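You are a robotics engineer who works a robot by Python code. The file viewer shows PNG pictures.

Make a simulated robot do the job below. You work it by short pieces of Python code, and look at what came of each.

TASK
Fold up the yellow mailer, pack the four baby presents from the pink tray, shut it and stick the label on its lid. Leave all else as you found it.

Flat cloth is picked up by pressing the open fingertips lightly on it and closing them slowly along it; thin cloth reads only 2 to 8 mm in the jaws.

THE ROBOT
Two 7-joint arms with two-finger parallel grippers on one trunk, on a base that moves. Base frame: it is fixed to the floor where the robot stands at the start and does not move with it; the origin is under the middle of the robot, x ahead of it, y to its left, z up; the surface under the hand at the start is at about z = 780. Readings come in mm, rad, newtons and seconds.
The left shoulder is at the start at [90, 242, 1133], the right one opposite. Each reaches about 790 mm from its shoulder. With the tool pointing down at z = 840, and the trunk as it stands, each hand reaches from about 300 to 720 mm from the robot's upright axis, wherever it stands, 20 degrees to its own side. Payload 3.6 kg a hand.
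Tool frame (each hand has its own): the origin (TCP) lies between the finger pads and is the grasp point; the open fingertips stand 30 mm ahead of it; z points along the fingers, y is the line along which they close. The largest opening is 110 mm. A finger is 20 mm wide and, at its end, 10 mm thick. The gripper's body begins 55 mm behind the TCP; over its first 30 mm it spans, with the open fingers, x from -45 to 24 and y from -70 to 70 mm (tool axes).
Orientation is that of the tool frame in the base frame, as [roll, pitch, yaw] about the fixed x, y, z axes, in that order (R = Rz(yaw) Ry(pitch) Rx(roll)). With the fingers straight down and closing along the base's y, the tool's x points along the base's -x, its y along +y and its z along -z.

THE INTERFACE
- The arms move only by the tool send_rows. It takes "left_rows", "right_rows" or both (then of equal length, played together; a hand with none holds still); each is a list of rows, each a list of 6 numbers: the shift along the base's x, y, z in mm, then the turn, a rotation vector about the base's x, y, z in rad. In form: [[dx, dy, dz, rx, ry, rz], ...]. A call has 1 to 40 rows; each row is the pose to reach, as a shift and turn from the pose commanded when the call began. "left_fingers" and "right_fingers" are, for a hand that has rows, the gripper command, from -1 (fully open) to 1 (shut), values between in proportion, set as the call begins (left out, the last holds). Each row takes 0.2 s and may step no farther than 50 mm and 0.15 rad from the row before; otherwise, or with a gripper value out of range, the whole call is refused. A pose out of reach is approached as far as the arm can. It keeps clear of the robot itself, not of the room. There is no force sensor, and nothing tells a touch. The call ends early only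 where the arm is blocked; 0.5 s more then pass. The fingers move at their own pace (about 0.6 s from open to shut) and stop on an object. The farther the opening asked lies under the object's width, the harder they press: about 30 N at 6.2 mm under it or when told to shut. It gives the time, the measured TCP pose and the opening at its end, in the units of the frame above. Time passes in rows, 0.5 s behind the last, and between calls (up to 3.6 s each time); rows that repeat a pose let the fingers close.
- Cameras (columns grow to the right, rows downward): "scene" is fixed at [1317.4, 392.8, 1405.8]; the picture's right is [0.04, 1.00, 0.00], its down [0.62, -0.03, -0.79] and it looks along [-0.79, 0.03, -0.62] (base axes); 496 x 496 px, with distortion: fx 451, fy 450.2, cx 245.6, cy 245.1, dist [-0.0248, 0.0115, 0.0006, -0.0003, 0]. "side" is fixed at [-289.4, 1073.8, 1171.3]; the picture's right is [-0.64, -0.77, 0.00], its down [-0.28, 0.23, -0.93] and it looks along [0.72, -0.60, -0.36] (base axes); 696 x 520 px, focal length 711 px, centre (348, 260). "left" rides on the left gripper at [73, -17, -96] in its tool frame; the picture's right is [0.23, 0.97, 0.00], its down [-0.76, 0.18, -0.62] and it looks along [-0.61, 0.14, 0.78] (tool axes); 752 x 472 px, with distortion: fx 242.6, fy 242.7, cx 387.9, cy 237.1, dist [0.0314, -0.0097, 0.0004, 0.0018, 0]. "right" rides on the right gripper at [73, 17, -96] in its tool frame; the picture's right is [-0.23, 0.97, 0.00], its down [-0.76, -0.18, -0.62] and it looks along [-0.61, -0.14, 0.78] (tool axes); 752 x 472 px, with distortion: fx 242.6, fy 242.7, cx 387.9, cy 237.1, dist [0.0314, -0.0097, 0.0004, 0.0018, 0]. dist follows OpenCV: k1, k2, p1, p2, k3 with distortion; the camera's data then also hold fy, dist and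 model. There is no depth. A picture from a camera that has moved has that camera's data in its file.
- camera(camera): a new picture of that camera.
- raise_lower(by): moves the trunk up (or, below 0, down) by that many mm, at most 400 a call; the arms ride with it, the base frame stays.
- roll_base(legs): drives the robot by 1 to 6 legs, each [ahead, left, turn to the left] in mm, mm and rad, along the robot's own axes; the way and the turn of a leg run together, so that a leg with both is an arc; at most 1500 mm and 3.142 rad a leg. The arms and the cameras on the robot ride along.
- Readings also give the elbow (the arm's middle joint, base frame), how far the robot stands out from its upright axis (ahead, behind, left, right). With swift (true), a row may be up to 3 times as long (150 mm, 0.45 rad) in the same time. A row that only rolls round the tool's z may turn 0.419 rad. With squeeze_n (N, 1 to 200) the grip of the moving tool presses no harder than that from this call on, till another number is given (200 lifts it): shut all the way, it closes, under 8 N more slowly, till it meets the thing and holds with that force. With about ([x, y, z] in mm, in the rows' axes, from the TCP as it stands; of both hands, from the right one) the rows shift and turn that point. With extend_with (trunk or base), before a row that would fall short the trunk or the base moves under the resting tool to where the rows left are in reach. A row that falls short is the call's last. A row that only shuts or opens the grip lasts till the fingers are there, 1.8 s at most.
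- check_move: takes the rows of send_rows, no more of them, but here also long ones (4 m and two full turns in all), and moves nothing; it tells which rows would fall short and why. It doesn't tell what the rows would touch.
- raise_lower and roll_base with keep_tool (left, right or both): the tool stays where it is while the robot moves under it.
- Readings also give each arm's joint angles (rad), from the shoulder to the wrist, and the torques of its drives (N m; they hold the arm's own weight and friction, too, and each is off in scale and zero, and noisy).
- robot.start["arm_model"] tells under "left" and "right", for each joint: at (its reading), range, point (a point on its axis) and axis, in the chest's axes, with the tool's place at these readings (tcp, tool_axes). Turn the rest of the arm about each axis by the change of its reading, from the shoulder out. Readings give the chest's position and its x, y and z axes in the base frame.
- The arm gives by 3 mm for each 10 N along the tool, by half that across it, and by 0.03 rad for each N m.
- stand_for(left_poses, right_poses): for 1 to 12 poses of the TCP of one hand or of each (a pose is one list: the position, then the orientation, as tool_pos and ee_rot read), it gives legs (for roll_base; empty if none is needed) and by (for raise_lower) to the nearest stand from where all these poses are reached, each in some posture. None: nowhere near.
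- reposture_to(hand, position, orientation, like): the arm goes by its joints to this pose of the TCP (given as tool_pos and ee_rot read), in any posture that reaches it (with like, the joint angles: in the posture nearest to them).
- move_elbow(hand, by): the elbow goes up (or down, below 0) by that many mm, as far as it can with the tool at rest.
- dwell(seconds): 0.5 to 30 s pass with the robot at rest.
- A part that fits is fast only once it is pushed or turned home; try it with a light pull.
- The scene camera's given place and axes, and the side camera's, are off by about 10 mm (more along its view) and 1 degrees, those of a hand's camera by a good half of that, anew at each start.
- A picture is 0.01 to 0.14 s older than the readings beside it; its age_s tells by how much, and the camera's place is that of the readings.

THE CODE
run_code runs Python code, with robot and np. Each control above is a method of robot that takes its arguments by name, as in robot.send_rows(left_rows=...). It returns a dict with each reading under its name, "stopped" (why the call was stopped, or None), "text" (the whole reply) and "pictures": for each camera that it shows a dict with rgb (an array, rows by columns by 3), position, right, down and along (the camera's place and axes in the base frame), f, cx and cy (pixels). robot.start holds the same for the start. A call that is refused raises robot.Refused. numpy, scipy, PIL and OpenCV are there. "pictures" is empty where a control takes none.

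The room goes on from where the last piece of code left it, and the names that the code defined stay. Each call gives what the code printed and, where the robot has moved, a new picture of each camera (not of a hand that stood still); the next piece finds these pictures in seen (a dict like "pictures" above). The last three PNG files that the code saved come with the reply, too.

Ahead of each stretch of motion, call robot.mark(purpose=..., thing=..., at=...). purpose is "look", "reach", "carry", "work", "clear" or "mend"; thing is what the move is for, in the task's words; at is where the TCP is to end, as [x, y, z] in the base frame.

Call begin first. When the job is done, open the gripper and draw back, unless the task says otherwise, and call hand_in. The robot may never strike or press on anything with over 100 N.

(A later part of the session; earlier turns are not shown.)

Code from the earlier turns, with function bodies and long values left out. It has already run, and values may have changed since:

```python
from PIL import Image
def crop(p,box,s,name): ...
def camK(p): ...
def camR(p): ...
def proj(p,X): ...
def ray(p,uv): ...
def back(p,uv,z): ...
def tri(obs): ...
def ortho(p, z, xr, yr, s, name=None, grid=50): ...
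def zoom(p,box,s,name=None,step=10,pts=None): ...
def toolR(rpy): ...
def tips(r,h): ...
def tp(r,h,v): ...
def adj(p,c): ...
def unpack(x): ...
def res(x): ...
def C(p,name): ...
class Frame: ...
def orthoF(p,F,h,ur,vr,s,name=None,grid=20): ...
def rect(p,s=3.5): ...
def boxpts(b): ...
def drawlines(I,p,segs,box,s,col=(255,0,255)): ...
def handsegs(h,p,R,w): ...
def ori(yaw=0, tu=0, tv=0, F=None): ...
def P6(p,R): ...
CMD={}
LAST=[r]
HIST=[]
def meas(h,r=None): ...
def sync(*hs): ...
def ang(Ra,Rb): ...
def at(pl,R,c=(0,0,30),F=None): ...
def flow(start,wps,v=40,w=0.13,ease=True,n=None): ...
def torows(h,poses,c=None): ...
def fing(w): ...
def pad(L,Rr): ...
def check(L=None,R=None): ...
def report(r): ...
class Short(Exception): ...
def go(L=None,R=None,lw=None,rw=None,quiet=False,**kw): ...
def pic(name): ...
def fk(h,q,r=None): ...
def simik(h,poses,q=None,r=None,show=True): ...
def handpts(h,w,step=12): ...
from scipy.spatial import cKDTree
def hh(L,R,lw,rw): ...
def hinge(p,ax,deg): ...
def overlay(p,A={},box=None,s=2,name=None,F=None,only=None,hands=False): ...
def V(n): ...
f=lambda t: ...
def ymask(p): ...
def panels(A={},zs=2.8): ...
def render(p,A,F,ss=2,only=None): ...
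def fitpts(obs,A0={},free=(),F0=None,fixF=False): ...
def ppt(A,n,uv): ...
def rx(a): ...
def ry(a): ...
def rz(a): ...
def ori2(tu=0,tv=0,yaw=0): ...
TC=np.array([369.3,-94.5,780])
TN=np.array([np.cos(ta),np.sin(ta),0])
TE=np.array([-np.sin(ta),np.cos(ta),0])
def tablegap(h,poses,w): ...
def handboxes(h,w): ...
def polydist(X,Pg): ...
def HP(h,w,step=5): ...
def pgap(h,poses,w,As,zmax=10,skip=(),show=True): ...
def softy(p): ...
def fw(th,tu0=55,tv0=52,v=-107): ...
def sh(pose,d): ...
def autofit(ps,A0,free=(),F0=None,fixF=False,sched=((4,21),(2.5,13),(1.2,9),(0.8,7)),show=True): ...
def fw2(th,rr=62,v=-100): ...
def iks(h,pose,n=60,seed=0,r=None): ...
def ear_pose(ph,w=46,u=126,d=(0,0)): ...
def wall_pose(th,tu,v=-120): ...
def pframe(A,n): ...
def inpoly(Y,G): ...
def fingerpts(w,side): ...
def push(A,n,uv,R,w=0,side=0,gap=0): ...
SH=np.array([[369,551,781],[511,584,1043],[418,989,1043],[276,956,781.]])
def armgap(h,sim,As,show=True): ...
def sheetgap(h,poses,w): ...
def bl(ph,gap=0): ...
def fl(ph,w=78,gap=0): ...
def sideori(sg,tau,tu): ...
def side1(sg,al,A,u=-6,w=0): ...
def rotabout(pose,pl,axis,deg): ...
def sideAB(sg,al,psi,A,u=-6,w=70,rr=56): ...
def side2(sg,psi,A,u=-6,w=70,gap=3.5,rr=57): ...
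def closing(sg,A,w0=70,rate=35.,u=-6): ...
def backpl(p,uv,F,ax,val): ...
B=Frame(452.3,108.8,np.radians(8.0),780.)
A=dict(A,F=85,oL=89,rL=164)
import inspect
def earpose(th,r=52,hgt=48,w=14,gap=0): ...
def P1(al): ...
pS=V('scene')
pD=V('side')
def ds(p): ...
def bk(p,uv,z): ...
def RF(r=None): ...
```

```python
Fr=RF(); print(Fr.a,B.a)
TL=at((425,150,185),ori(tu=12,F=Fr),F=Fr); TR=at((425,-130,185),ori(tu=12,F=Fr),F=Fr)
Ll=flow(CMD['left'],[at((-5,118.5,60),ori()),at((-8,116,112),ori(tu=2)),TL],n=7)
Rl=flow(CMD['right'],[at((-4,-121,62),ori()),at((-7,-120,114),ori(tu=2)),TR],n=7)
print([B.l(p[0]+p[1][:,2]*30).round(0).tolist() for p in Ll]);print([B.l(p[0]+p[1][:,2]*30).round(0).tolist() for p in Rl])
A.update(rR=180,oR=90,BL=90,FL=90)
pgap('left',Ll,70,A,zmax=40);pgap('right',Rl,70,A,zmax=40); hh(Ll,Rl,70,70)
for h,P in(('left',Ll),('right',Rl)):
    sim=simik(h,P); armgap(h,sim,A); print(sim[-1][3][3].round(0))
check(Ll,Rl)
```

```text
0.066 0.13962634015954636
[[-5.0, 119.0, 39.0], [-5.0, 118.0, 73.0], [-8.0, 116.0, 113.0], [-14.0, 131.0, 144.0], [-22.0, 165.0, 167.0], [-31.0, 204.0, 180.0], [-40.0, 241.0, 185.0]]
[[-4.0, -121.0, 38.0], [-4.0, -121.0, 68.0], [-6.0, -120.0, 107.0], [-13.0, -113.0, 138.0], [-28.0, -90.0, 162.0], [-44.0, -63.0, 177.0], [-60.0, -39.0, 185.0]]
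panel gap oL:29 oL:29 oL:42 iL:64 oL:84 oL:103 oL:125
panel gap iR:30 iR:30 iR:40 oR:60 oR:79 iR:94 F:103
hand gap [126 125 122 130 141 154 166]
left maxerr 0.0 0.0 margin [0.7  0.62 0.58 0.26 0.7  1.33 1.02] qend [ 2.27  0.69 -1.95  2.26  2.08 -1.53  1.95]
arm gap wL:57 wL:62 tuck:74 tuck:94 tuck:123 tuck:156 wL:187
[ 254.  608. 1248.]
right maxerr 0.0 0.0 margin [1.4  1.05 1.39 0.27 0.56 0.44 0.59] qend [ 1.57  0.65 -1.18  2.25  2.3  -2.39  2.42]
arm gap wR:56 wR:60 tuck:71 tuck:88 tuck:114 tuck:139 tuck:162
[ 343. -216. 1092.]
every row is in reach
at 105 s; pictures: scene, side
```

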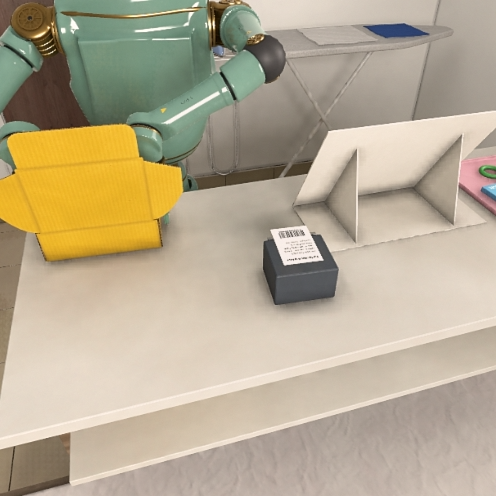

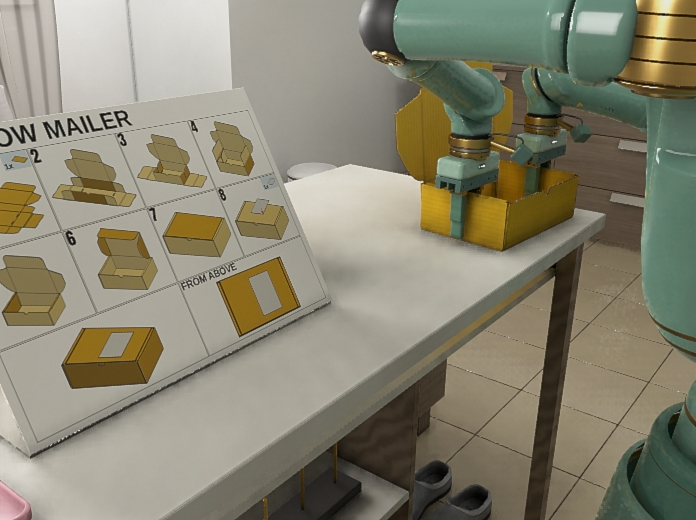

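```python
robot.mark(purpose='clear',thing='yellow mailer',at=TR[0].round().tolist())
go(L=Ll,R=Rl,lw=70,rw=70)
```

```text
left tip [-42.2 239.1 183. ] err [-2.4 -1.7 -1.9] [0.008 0.007 0.   ] w 69.9 elbow [253.3, 605.9, 1246.7] q [2.272, 0.679, -1.953, 2.253, 2.082, -1.527, 1.962] tq [11.5, -1.15, 5.41, -2.07, -0.28, -0.14, -0.06]
right tip [-60.5 -37.4 185.2] err [-0.2  1.3  0.3] [-0.004  0.003  0.005] w 69.5 elbow [344.1, -220.0, 1095.2] q [1.587, 0.649, -1.203, 2.243, 2.288, -2.367, 2.396] tq [11.74, 0.13, 6.8, -0.39, -0.26, -0.33, 0.08]
t 107.5 stopped None chest [34.1, 172.2, 1137.4]
at 107 s; pictures: scene, right, left, side
```

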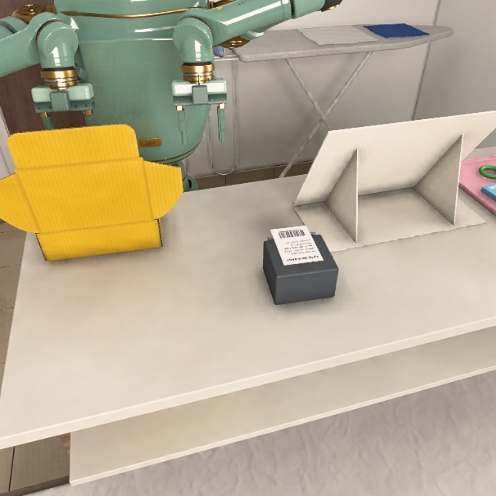

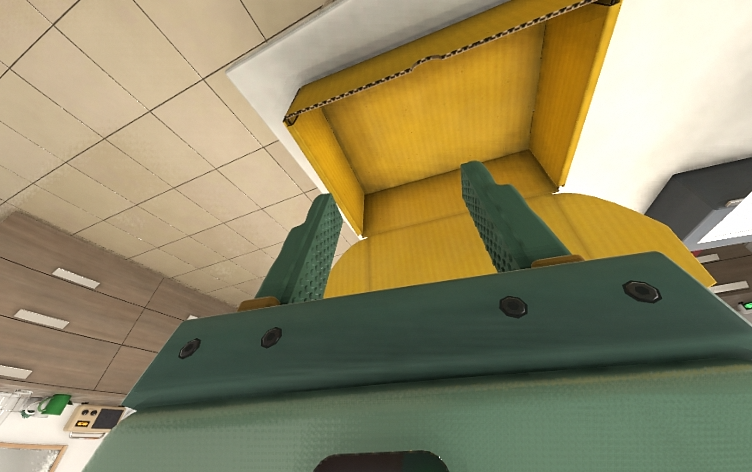

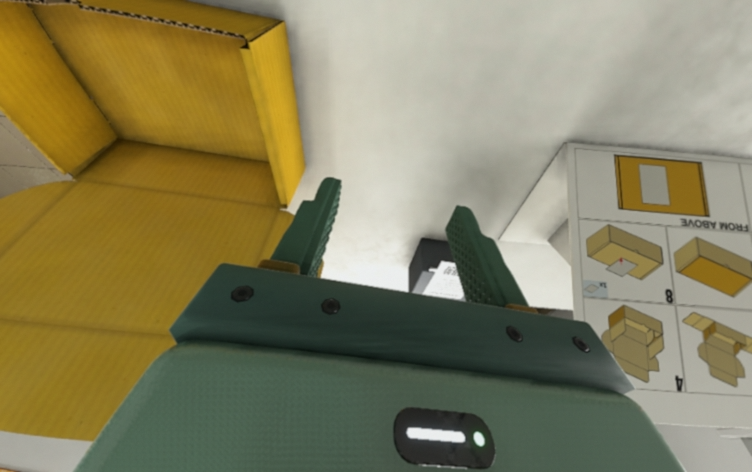

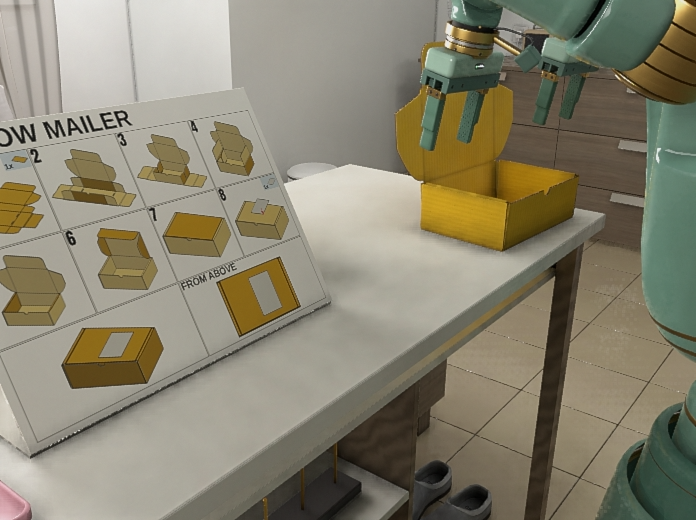

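```python
pS=V('scene'); pD=V('side'); pR=V('right'); pL=V('left'); BOXP=dict(S=pS,D=pD,R=pR,L=pL)
def enh(I,g=0.7):
    a=np.asarray(I).astype(float)/255; a=a**g; lo,hi=np.percentile(a,1),np.percentile(a,99.5); return Image.fromarray((np.clip((a-lo)/(hi-lo),0,1)*255).astype(np.uint8))
I=Image.new('RGB',(1500,1000))
I.paste(enh(zoom(pR,(300,90,400,230),5)),(0,0)); I.paste(enh(zoom(pR,(500,0,600,200),5)),(500,0)); I.paste(enh(zoom(pL,(30,0,130,200),5)),(1000,0)); I.save('a.png')
F1,A1=autofit([pS,pD],A,free=('B','lid','F'))
overlay(pR,A1,(240,0,700,300),3,'b.png',F=F1)
```

```text
frame [455.1 106.6 780. ] 8.29 {'B': 84.5, 'lid': 0.1, 'F': 83.7}
at 107 s; pictures: a.png, b.png
```

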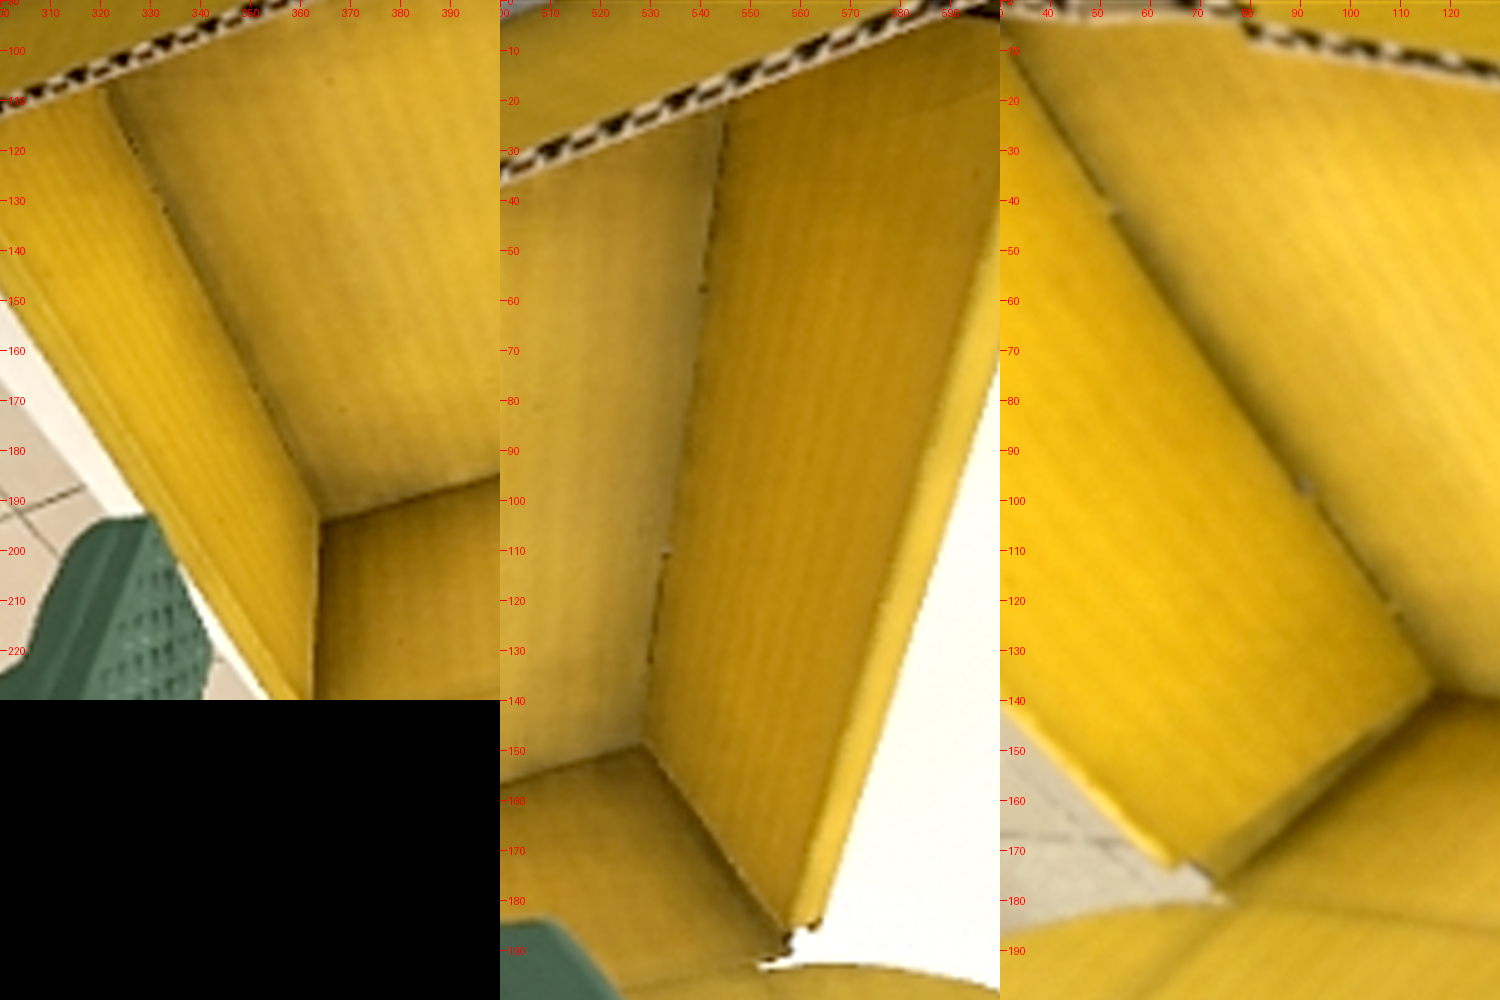

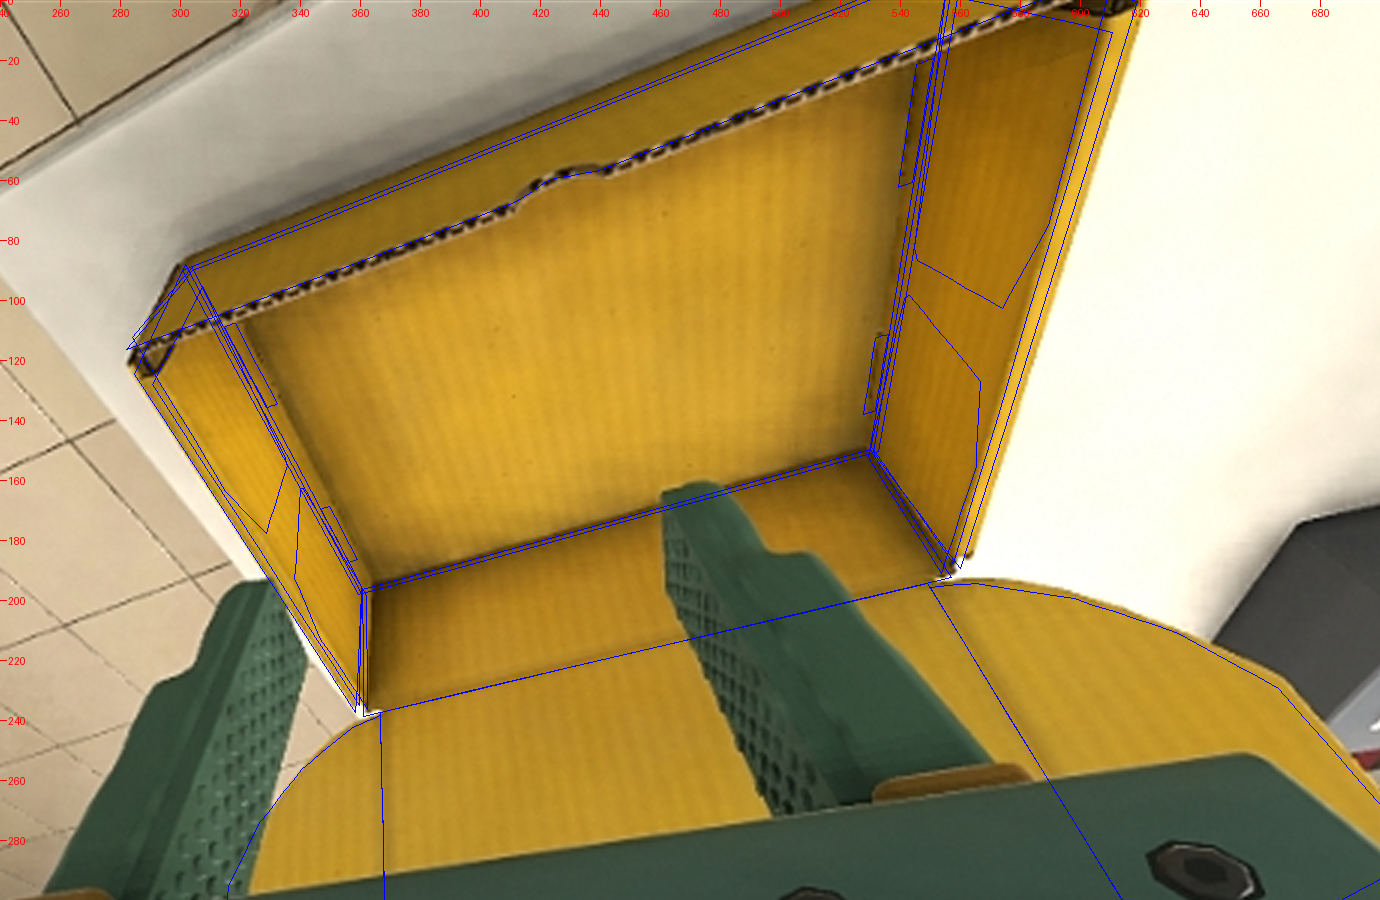

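```python
HOME=np.array(LAST[0]['robot x, y, heading'])
def leg_to(xy,head=None):
    x,y,a=LAST[0]['robot x, y, heading']; t=0 if head is None else head-a
    d=np.array(xy[:2],float)-[x,y]; c=a+t/2; k=1 if abs(t)<1e-6 else (t/2)/np.sin(t/2)
    return [float(k*(d[0]*np.cos(c)+d[1]*np.sin(c))),float(k*(-d[0]*np.sin(c)+d[1]*np.cos(c))),float(t)]
def dsw(d,s,z=780): return np.array([*(TC+d*TN+s*TE)[:2],z])
def roll(xy,head=None,**kw):
    F0=RF(); loc={h:(F0.l(CMD[h][0]),F0.R.T@CMD[h][1]) for h in CMD}
    r=robot.roll_base(legs=[leg_to(xy,head)],**kw); LAST[0]=r; HIST.append(r); F1=RF()
    for h in CMD: CMD[h]=(F1.w(loc[h][0]),F1.R@loc[h][1])
    print(r['robot x, y, heading'],ds(r['robot x, y, heading']),r['stopped']); report(r); return r
tgt=dsw(-338,1215); print(leg_to(tgt))
robot.mark(purpose='reach',thing='baby presents in the pink tray',at=(CMD['left'][0]+np.r_[tgt[:2]-HOME[:2],0]).round().tolist())
r=roll(tgt)
```

```text
[-146.28599384724313, 858.9337192282737, 0.0]
[-240.6, 1003.2, 0.059] [-343. 1208.] None
left tip [-124.6 1093.7  183.2] err [ 1.6 -3.9 -1.7] [ 0.007  0.006 -0.001] w 69.9 elbow [54.8, 1441.7, 1251.2] q [2.272, 0.681, -1.953, 2.253, 2.084, -1.527, 1.96] tq [11.6, -1.87, 5.46, -2.15, -0.27, -0.13, -0.06]
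right tip [-145.4  816.4  185.7] err [ 3.2 -1.8  0.8] [-0.005  0.002  0.003] w 69.5 elbow [140.4, 620.3, 1094.8] q [1.587, 0.649, -1.203, 2.243, 2.286, -2.367, 2.396] tq [11.33, 0.65, 6.79, -0.1, -0.26, -0.36, 0.1]
t 113.1 stopped None chest [-169.6, 1007.2, 1137.1]
at 113 s; pictures: scene, right, left, side
```

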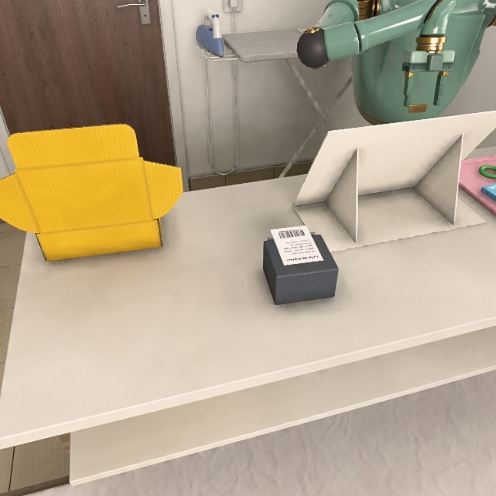

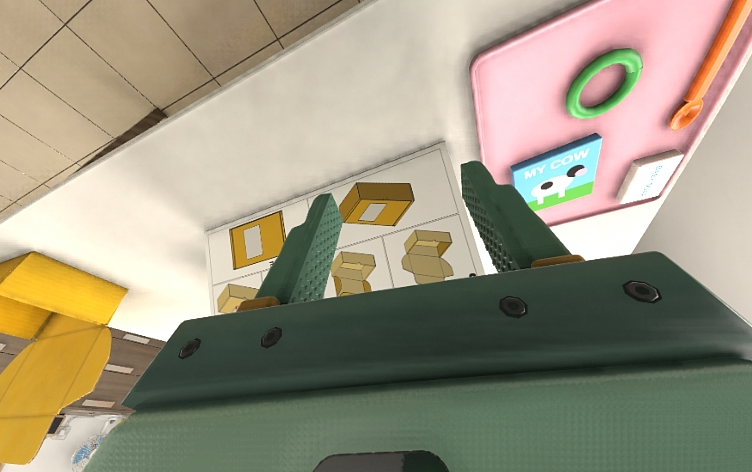

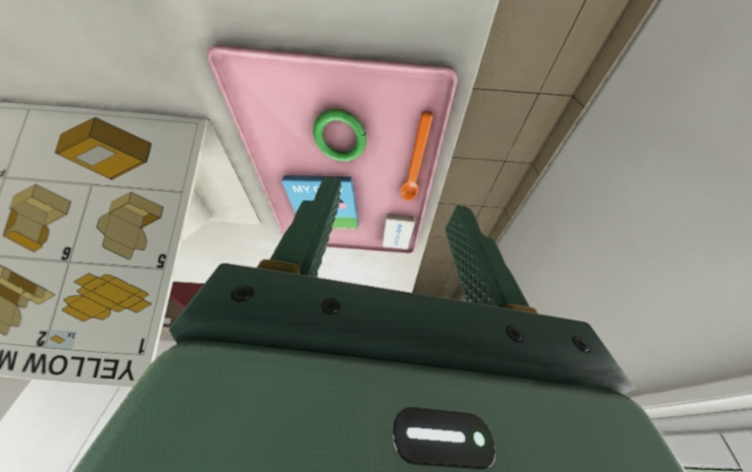

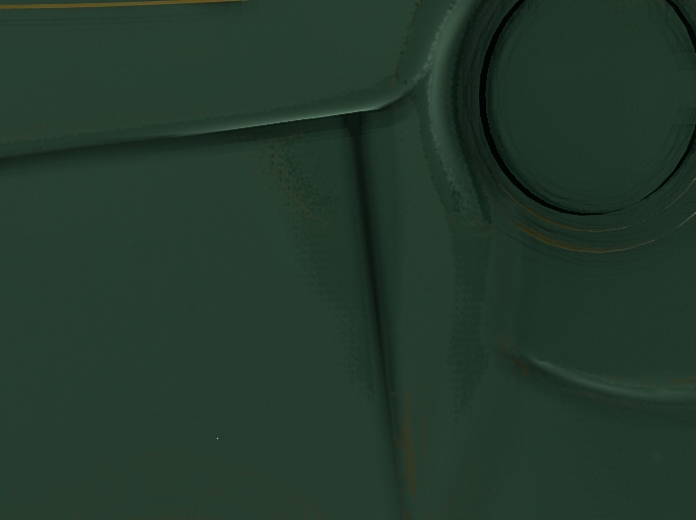

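```python
pS=V('scene'); pR=V('right'); pL=V('left'); TP=dict(S=pS,R=pR,L=pL)
zoom(pL,(260,80,460,260),6,'a.png'); zoom(pR,(490,0,752,240),5,'b.png')
```

```text
at 113 s; pictures: a.png, b.png
```

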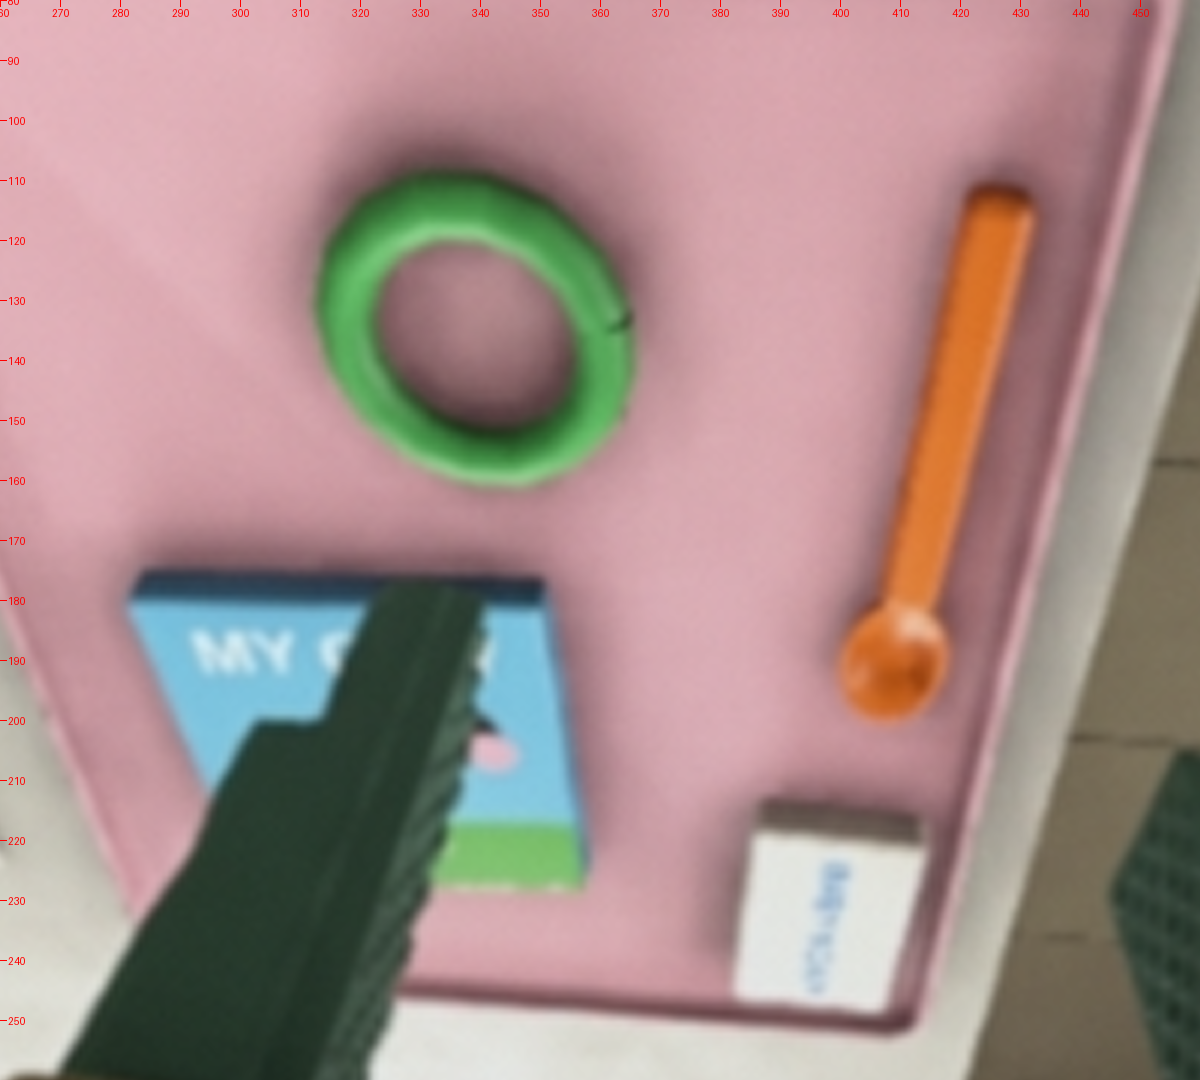

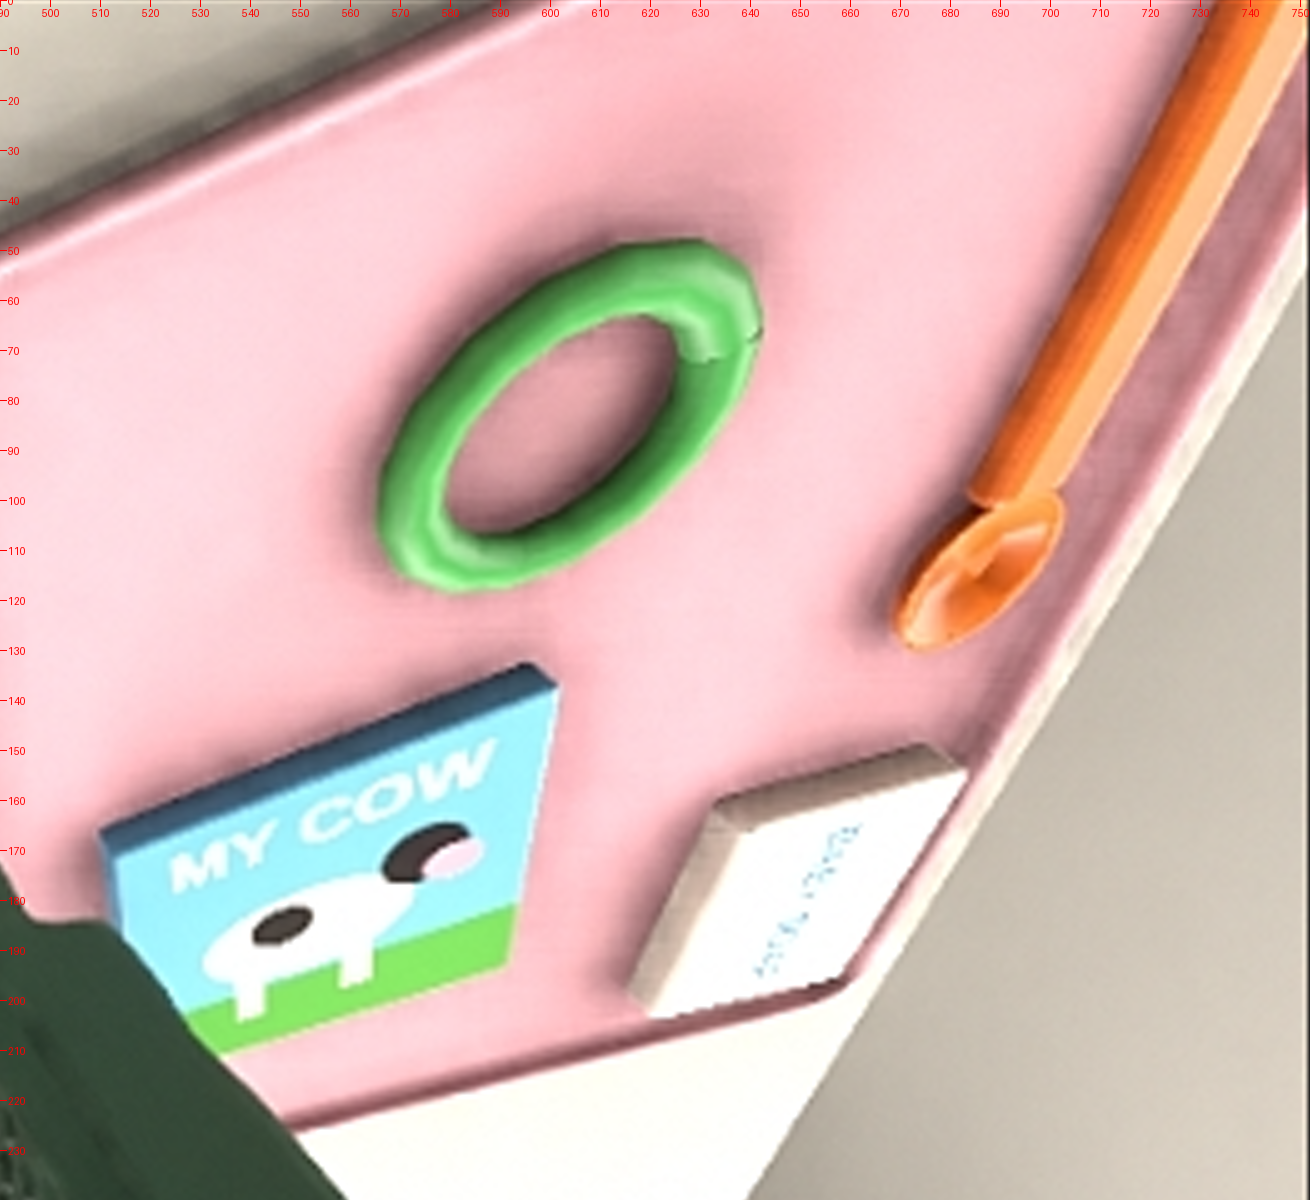

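```python
T=Frame(TC[0],TC[1],np.arctan2(TN[1],TN[0]),780)
M={'book top NR':((281.3,180.2),(513,171.5)),'book bot NR':((283.6,175),(509.3,166)),'book top NL':((351,181),(601.7,136.8)),'book bot NL':((350.3,176.5),(595.8,132.2)),'book top FL':((357.3,228.2),(591.5,192.5)),
'soap top NR':((385.5,218.5),(640,166.3)),'soap top NL':((414.5,221.2),(683.5,154.3)),'soap top FR':((382.2,246.2),(620.5,203.5)),'soap top FL':((407.5,248.7),(658.5,195.5)),'soap bot NR':((386.5,213),(633,160)),'soap bot NL':((413.5,215.5),(675,148.5)),
'ring seam':((362.5,134.3),(634,71.5)),'spoon bowl':((409,190),(686,114))}
for k,(a,b) in M.items():
    X,e=tri([(pL,a),(pR,b)]); print(k,T.l(X).round(1),e)
X,e=tri([(pL,(281.3,180.2)),(pR,(513,171.5)),(pS,(482.3,186.3))]); print(T.l(X).round(1),e)
I=Image.new('RGB',(1500,850))
I.paste(orthoF(pL,T,10,(50,390),(1060,1360),2.5),(0,0)); I.paste(orthoF(pR,T,10,(50,390),(1060,1360),2.5),(750,0)); I.save('a.png')
```

```text
book top NR [ 223.4 1119.3   19.6] [0.2, 0.2]
book bot NR [ 223.2 1118.8    7.5] [0.4, 0.4]
book top NL [ 216.7 1218.4   17.6] [0.0, 0.0]
book bot NL [ 214.9 1216.3    9. ] [0.5, 0.5]
book top FL [ 311.8 1224.1   20.9] [0.5, 0.5]
soap top NR [ 281.2 1271.    23.7] [0.4, 0.4]
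soap top NL [ 284.8 1318.3   21.5] [0.5, 0.5]
soap top FR [ 354.6 1268.6   22.8] [0.3, 0.3]
soap top FL [ 357.6 1315.6   23. ] [0.6, 0.6]
soap bot NR [ 282.4 1271.9    9. ] [0.1, 0.1]
soap bot NL [ 283.5 1316.7    9.5] [0.2, 0.2]
ring seam [ 151.4 1235.3   11.3] [1.0, 1.0]
spoon bowl [ 225.9 1302.    15.8] [0.0, 0.0]
[ 224.2 1119.6   19.1] [0.6, 0.4, 0.8]
at 113 s; pictures: a.png
```

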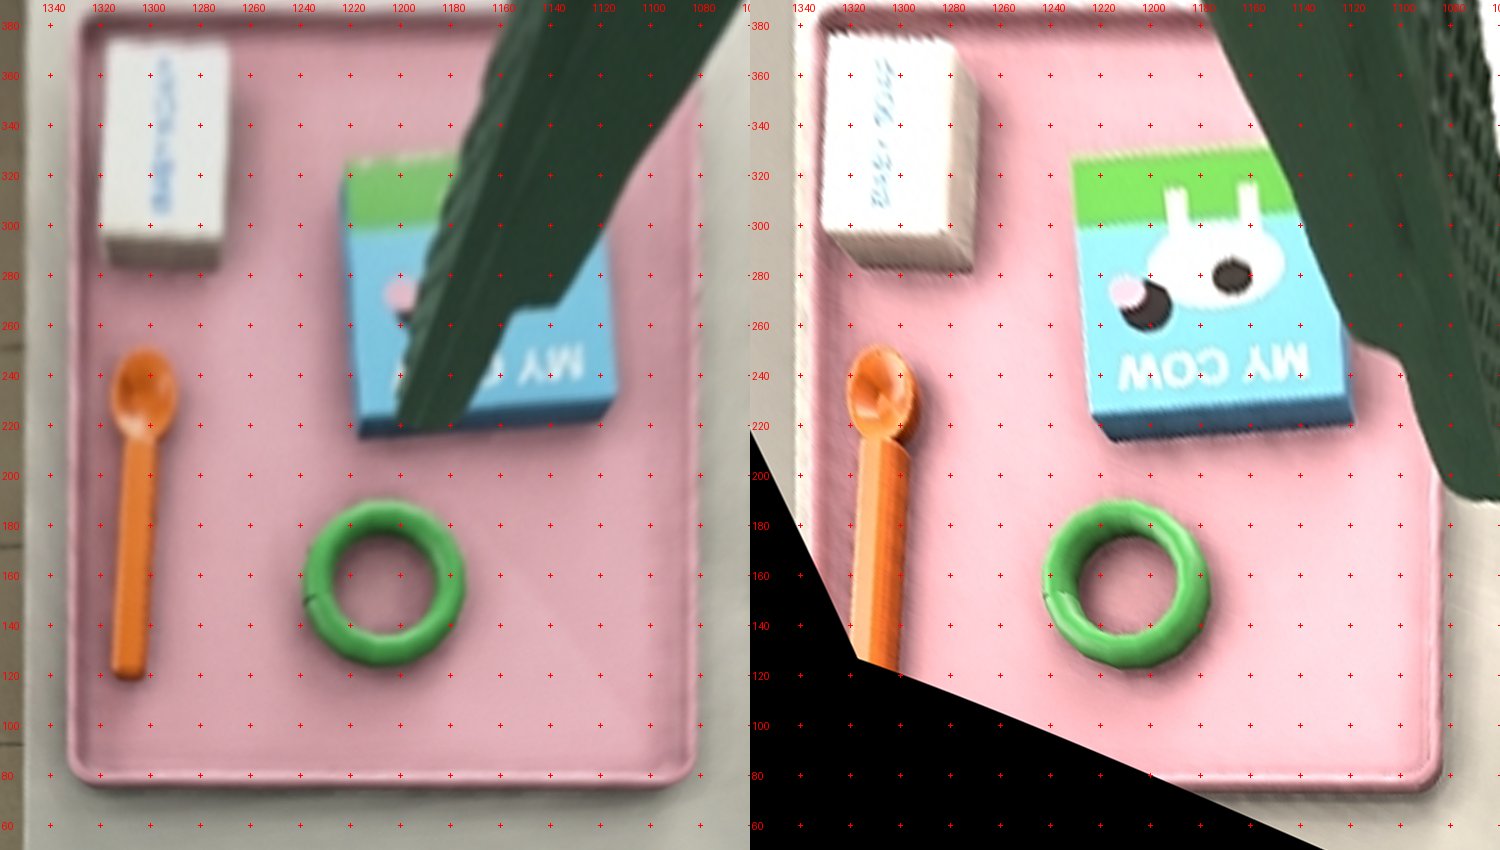

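```python
I=Image.new('RGB',(1500,1000))
I.paste(zoom(pL,(190,30,250,130),8),(0,0)); I.paste(zoom(pR,(430,40,500,160),7),(490,0)); I.paste(zoom(pL,(400,50,470,180),7),(1000,0)); I.save('a.png')
print('left wall',[ds(back(pL,uv,0)) for uv in[(630,0),(575,96),(505,200)]])
print(T.l(tri([(pL,(208.3,119.5)),(pR,(444.5,141.5))])[0]))
print('table left end',[ds(back(pL,uv,780)) for uv in[(499,0),(450,160),(413,290)]])
```

```text
left wall [array([  80., 1959.]), array([ 350., 1967.]), array([ 888., 1930.])]
[ 152.726 1045.352    3.275]
table left end [array([  28., 1354.]), array([ 183., 1352.]), array([ 557., 1354.])]
at 113 s; pictures: a.png
```

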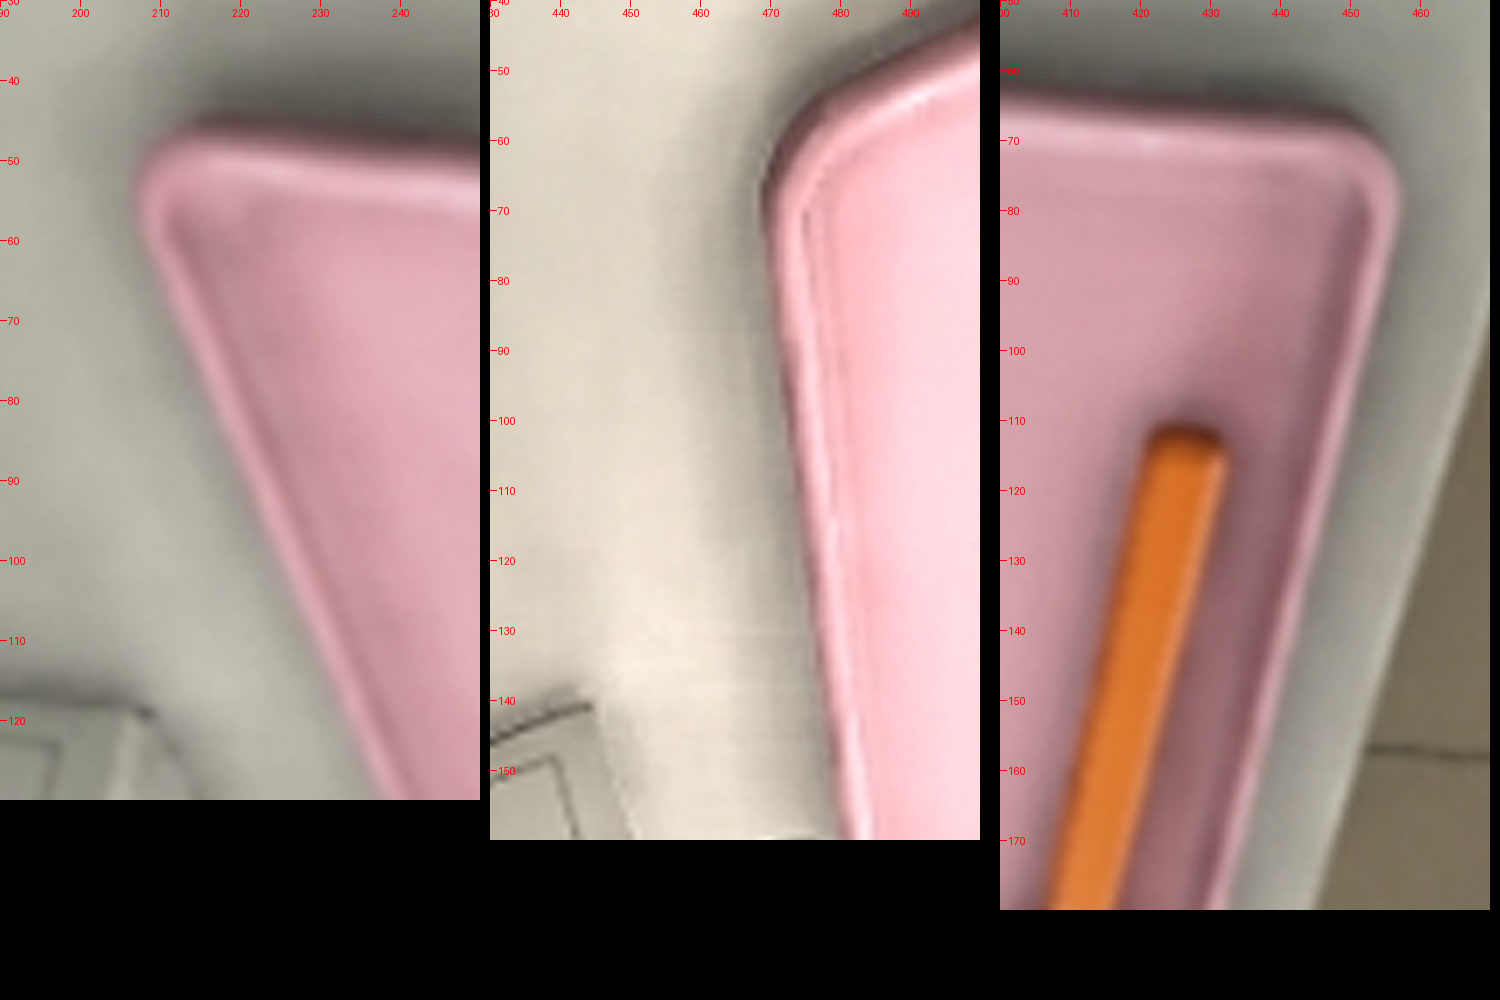

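```python
def tp(d,s,h,yaw=0,tu=0,tv=0): return at((d,s,h),ori(yaw=yaw,tu=tu,tv=tv,F=T),F=T)
sync()
HL=tp(318,1293,70,yaw=-92); HR=tp(154,1206,70,yaw=0)
Ll=flow(CMD['left'],[tp(250,1300,150,yaw=-60,tu=4),HL],v=42,w=0.135); Rl=flow(CMD['right'],[tp(125,1150,150,yaw=-3,tu=5),HR],n=len(Ll))
print(len(Ll)); hh(Ll,Rl,90,84)
GL=tp(318,1293,8,yaw=-92); GR=tp(154,1206,6.5)
def capsule(o):
    pts=o[3]; return np.r_[np.linspace(pts[1],pts[3],8),np.linspace(pts[3],pts[5],12),pts[6:7]]
sl=simik('left',Ll+[GL]); sr=simik('right',Rl+[GR]); armgap('left',sl,A); armgap('right',sr,A)
print('arm-arm',[int(cKDTree(capsule(a)).query(capsule(b))[0].min()) for a,b in zip(sl,sr)])
print(T.l(sl[-1][3][3]).round(),T.l(sr[-1][3][3]).round())
check(Ll+[GL],Rl+[GR])
```

```text
14
hand gap [148 138 127 115 104  93  85  78  75  75  76  78  79  79]
left maxerr 0.1 0.0 margin [0.72 0.76 0.62 0.31 0.68 1.12 1.18] qend [ 1.58  0.35 -1.65  0.92  2.   -1.61 -0.38]
right maxerr 0.1 0.0 margin [1.37 0.25 1.32 0.32 0.58 0.47 0.6 ] qend [ 1.17 -0.15 -1.14  1.19  1.59 -2.19  1.74]
arm gap sheet:280 sheet:273 sheet:265 sheet:256 sheet:247 sheet:237 sheet:228 sheet:219 sheet:213 sheet:208 sheet:205 sheet:203 sheet:202 sheet:202 sheet:202
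arm gap sheet:221 sheet:213 sheet:205 sheet:195 sheet:186 sheet:178 sheet:171 sheet:165 sheet:161 sheet:156 sheet:153 sheet:149 sheet:147 sheet:143 sheet:126
arm-arm [267, 258, 248, 238, 228, 217, 208, 199, 193, 190, 187, 183, 177, 171, 168]
[  92. 1461.  294.] [-27. 982. 193.]
every row is in reach
at 113 s; pictures: scene, side
```

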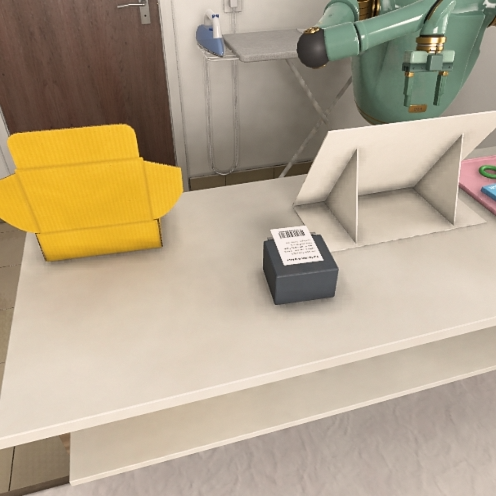

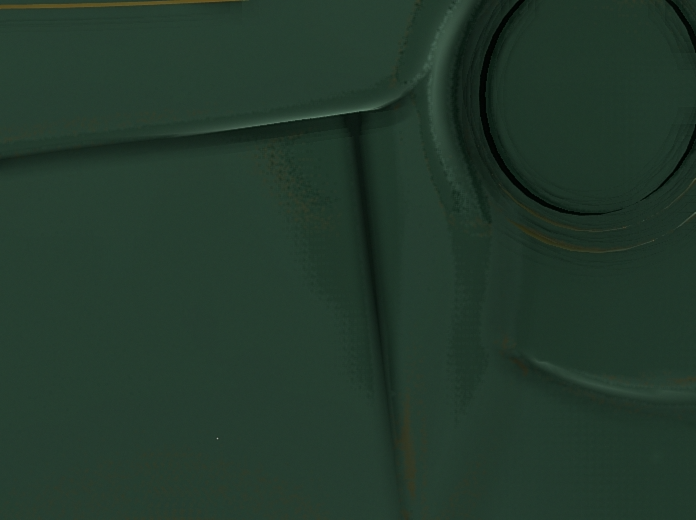

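```python
robot.mark(purpose='reach',thing='baby soap and teething ring in the pink tray',at=HL[0].round().tolist())
go(L=Ll,R=Rl,lw=88,rw=84)
def rep2(F):
    for h in('left','right'):
        p,R=meas(h); print(h,'tip',F.l(p+R[:,2]*30).round(1),'err',(F.R.T@(p-CMD[h][0])).round(1),'w',LAST[0][h+'_width'])
rep2(T)
```

```text
left tip [  89.8 1125.9   70. ] err [ 0.9 -0.8  0. ] [-0.003  0.003 -0.001] w 88.0 elbow [125.9, 1364.4, 1105.5] q [1.684, 0.4, -1.639, 1.019, 2.094, -1.738, -0.283] tq [18.43, -0.95, 5.08, -0.56, -0.12, -0.03, 0.0]
right tip [ -64.4 1024.7   69.7] err [ 2.  -0.6 -0.3] [0.004 0.    0.004] w 83.5 elbow [142.9, 851.5, 1013.2] q [1.316, -0.12, -1.168, 1.274, 1.836, -2.311, 1.902] tq [13.57, -3.05, 6.29, 3.49, -0.14, -0.11, 0.13]
t 116.4 stopped None chest [-169.4, 1006.8, 1137.4]
left tip [ 318.7 1292.1   70. ] err [ 0.8 -0.9  0. ] w 88.0
right tip [ 155.9 1205.3   69.7] err [ 1.9 -0.8 -0.3] w 83.5
at 116 s; pictures: scene, right, left, side
```

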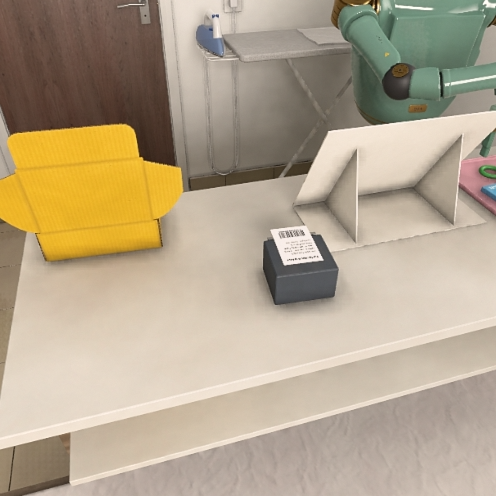

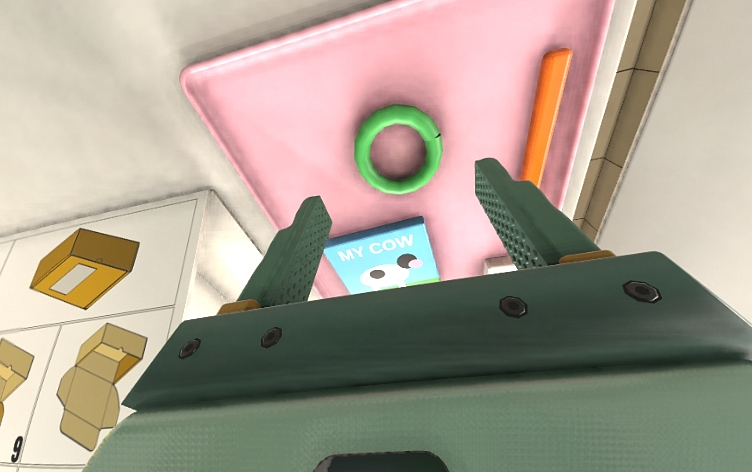

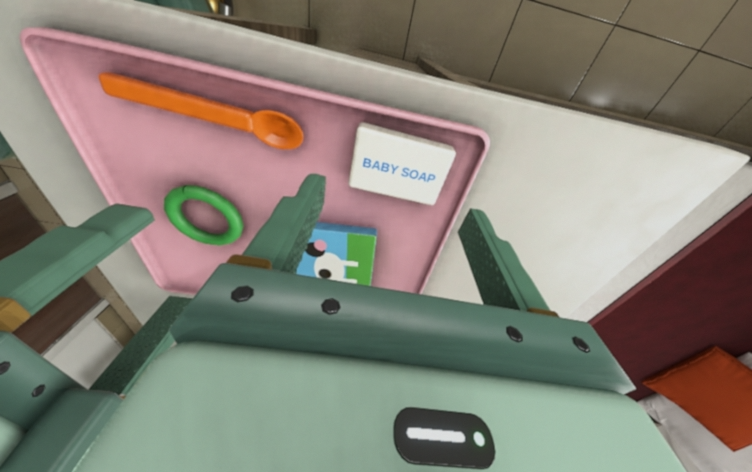

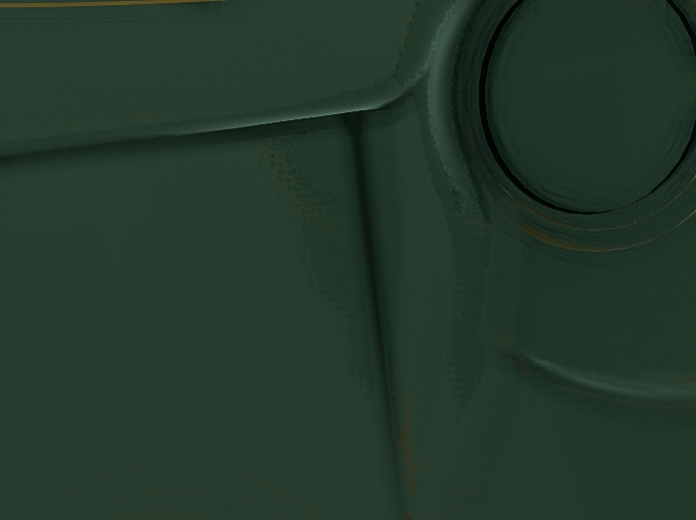

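```python
pR2=V('right'); pL2=V('left'); TP.update(R2=pR2,L2=pL2)
zoom(pL2,(290,100,510,300),5,'a.png')
I=Image.new('RGB',(1650,1020))
I.paste(orthoF(pL2,T,21,(60,400),(1080,1355),3),(0,0)); I.paste(orthoF(pR2,T,10,(60,400),(1080,1355),3),(825,0)); I.save('b.png')
zoom(pR2,(310,30,620,300),4,'c.png')
```

```text
at 116 s; pictures: a.png, b.png, c.png
```

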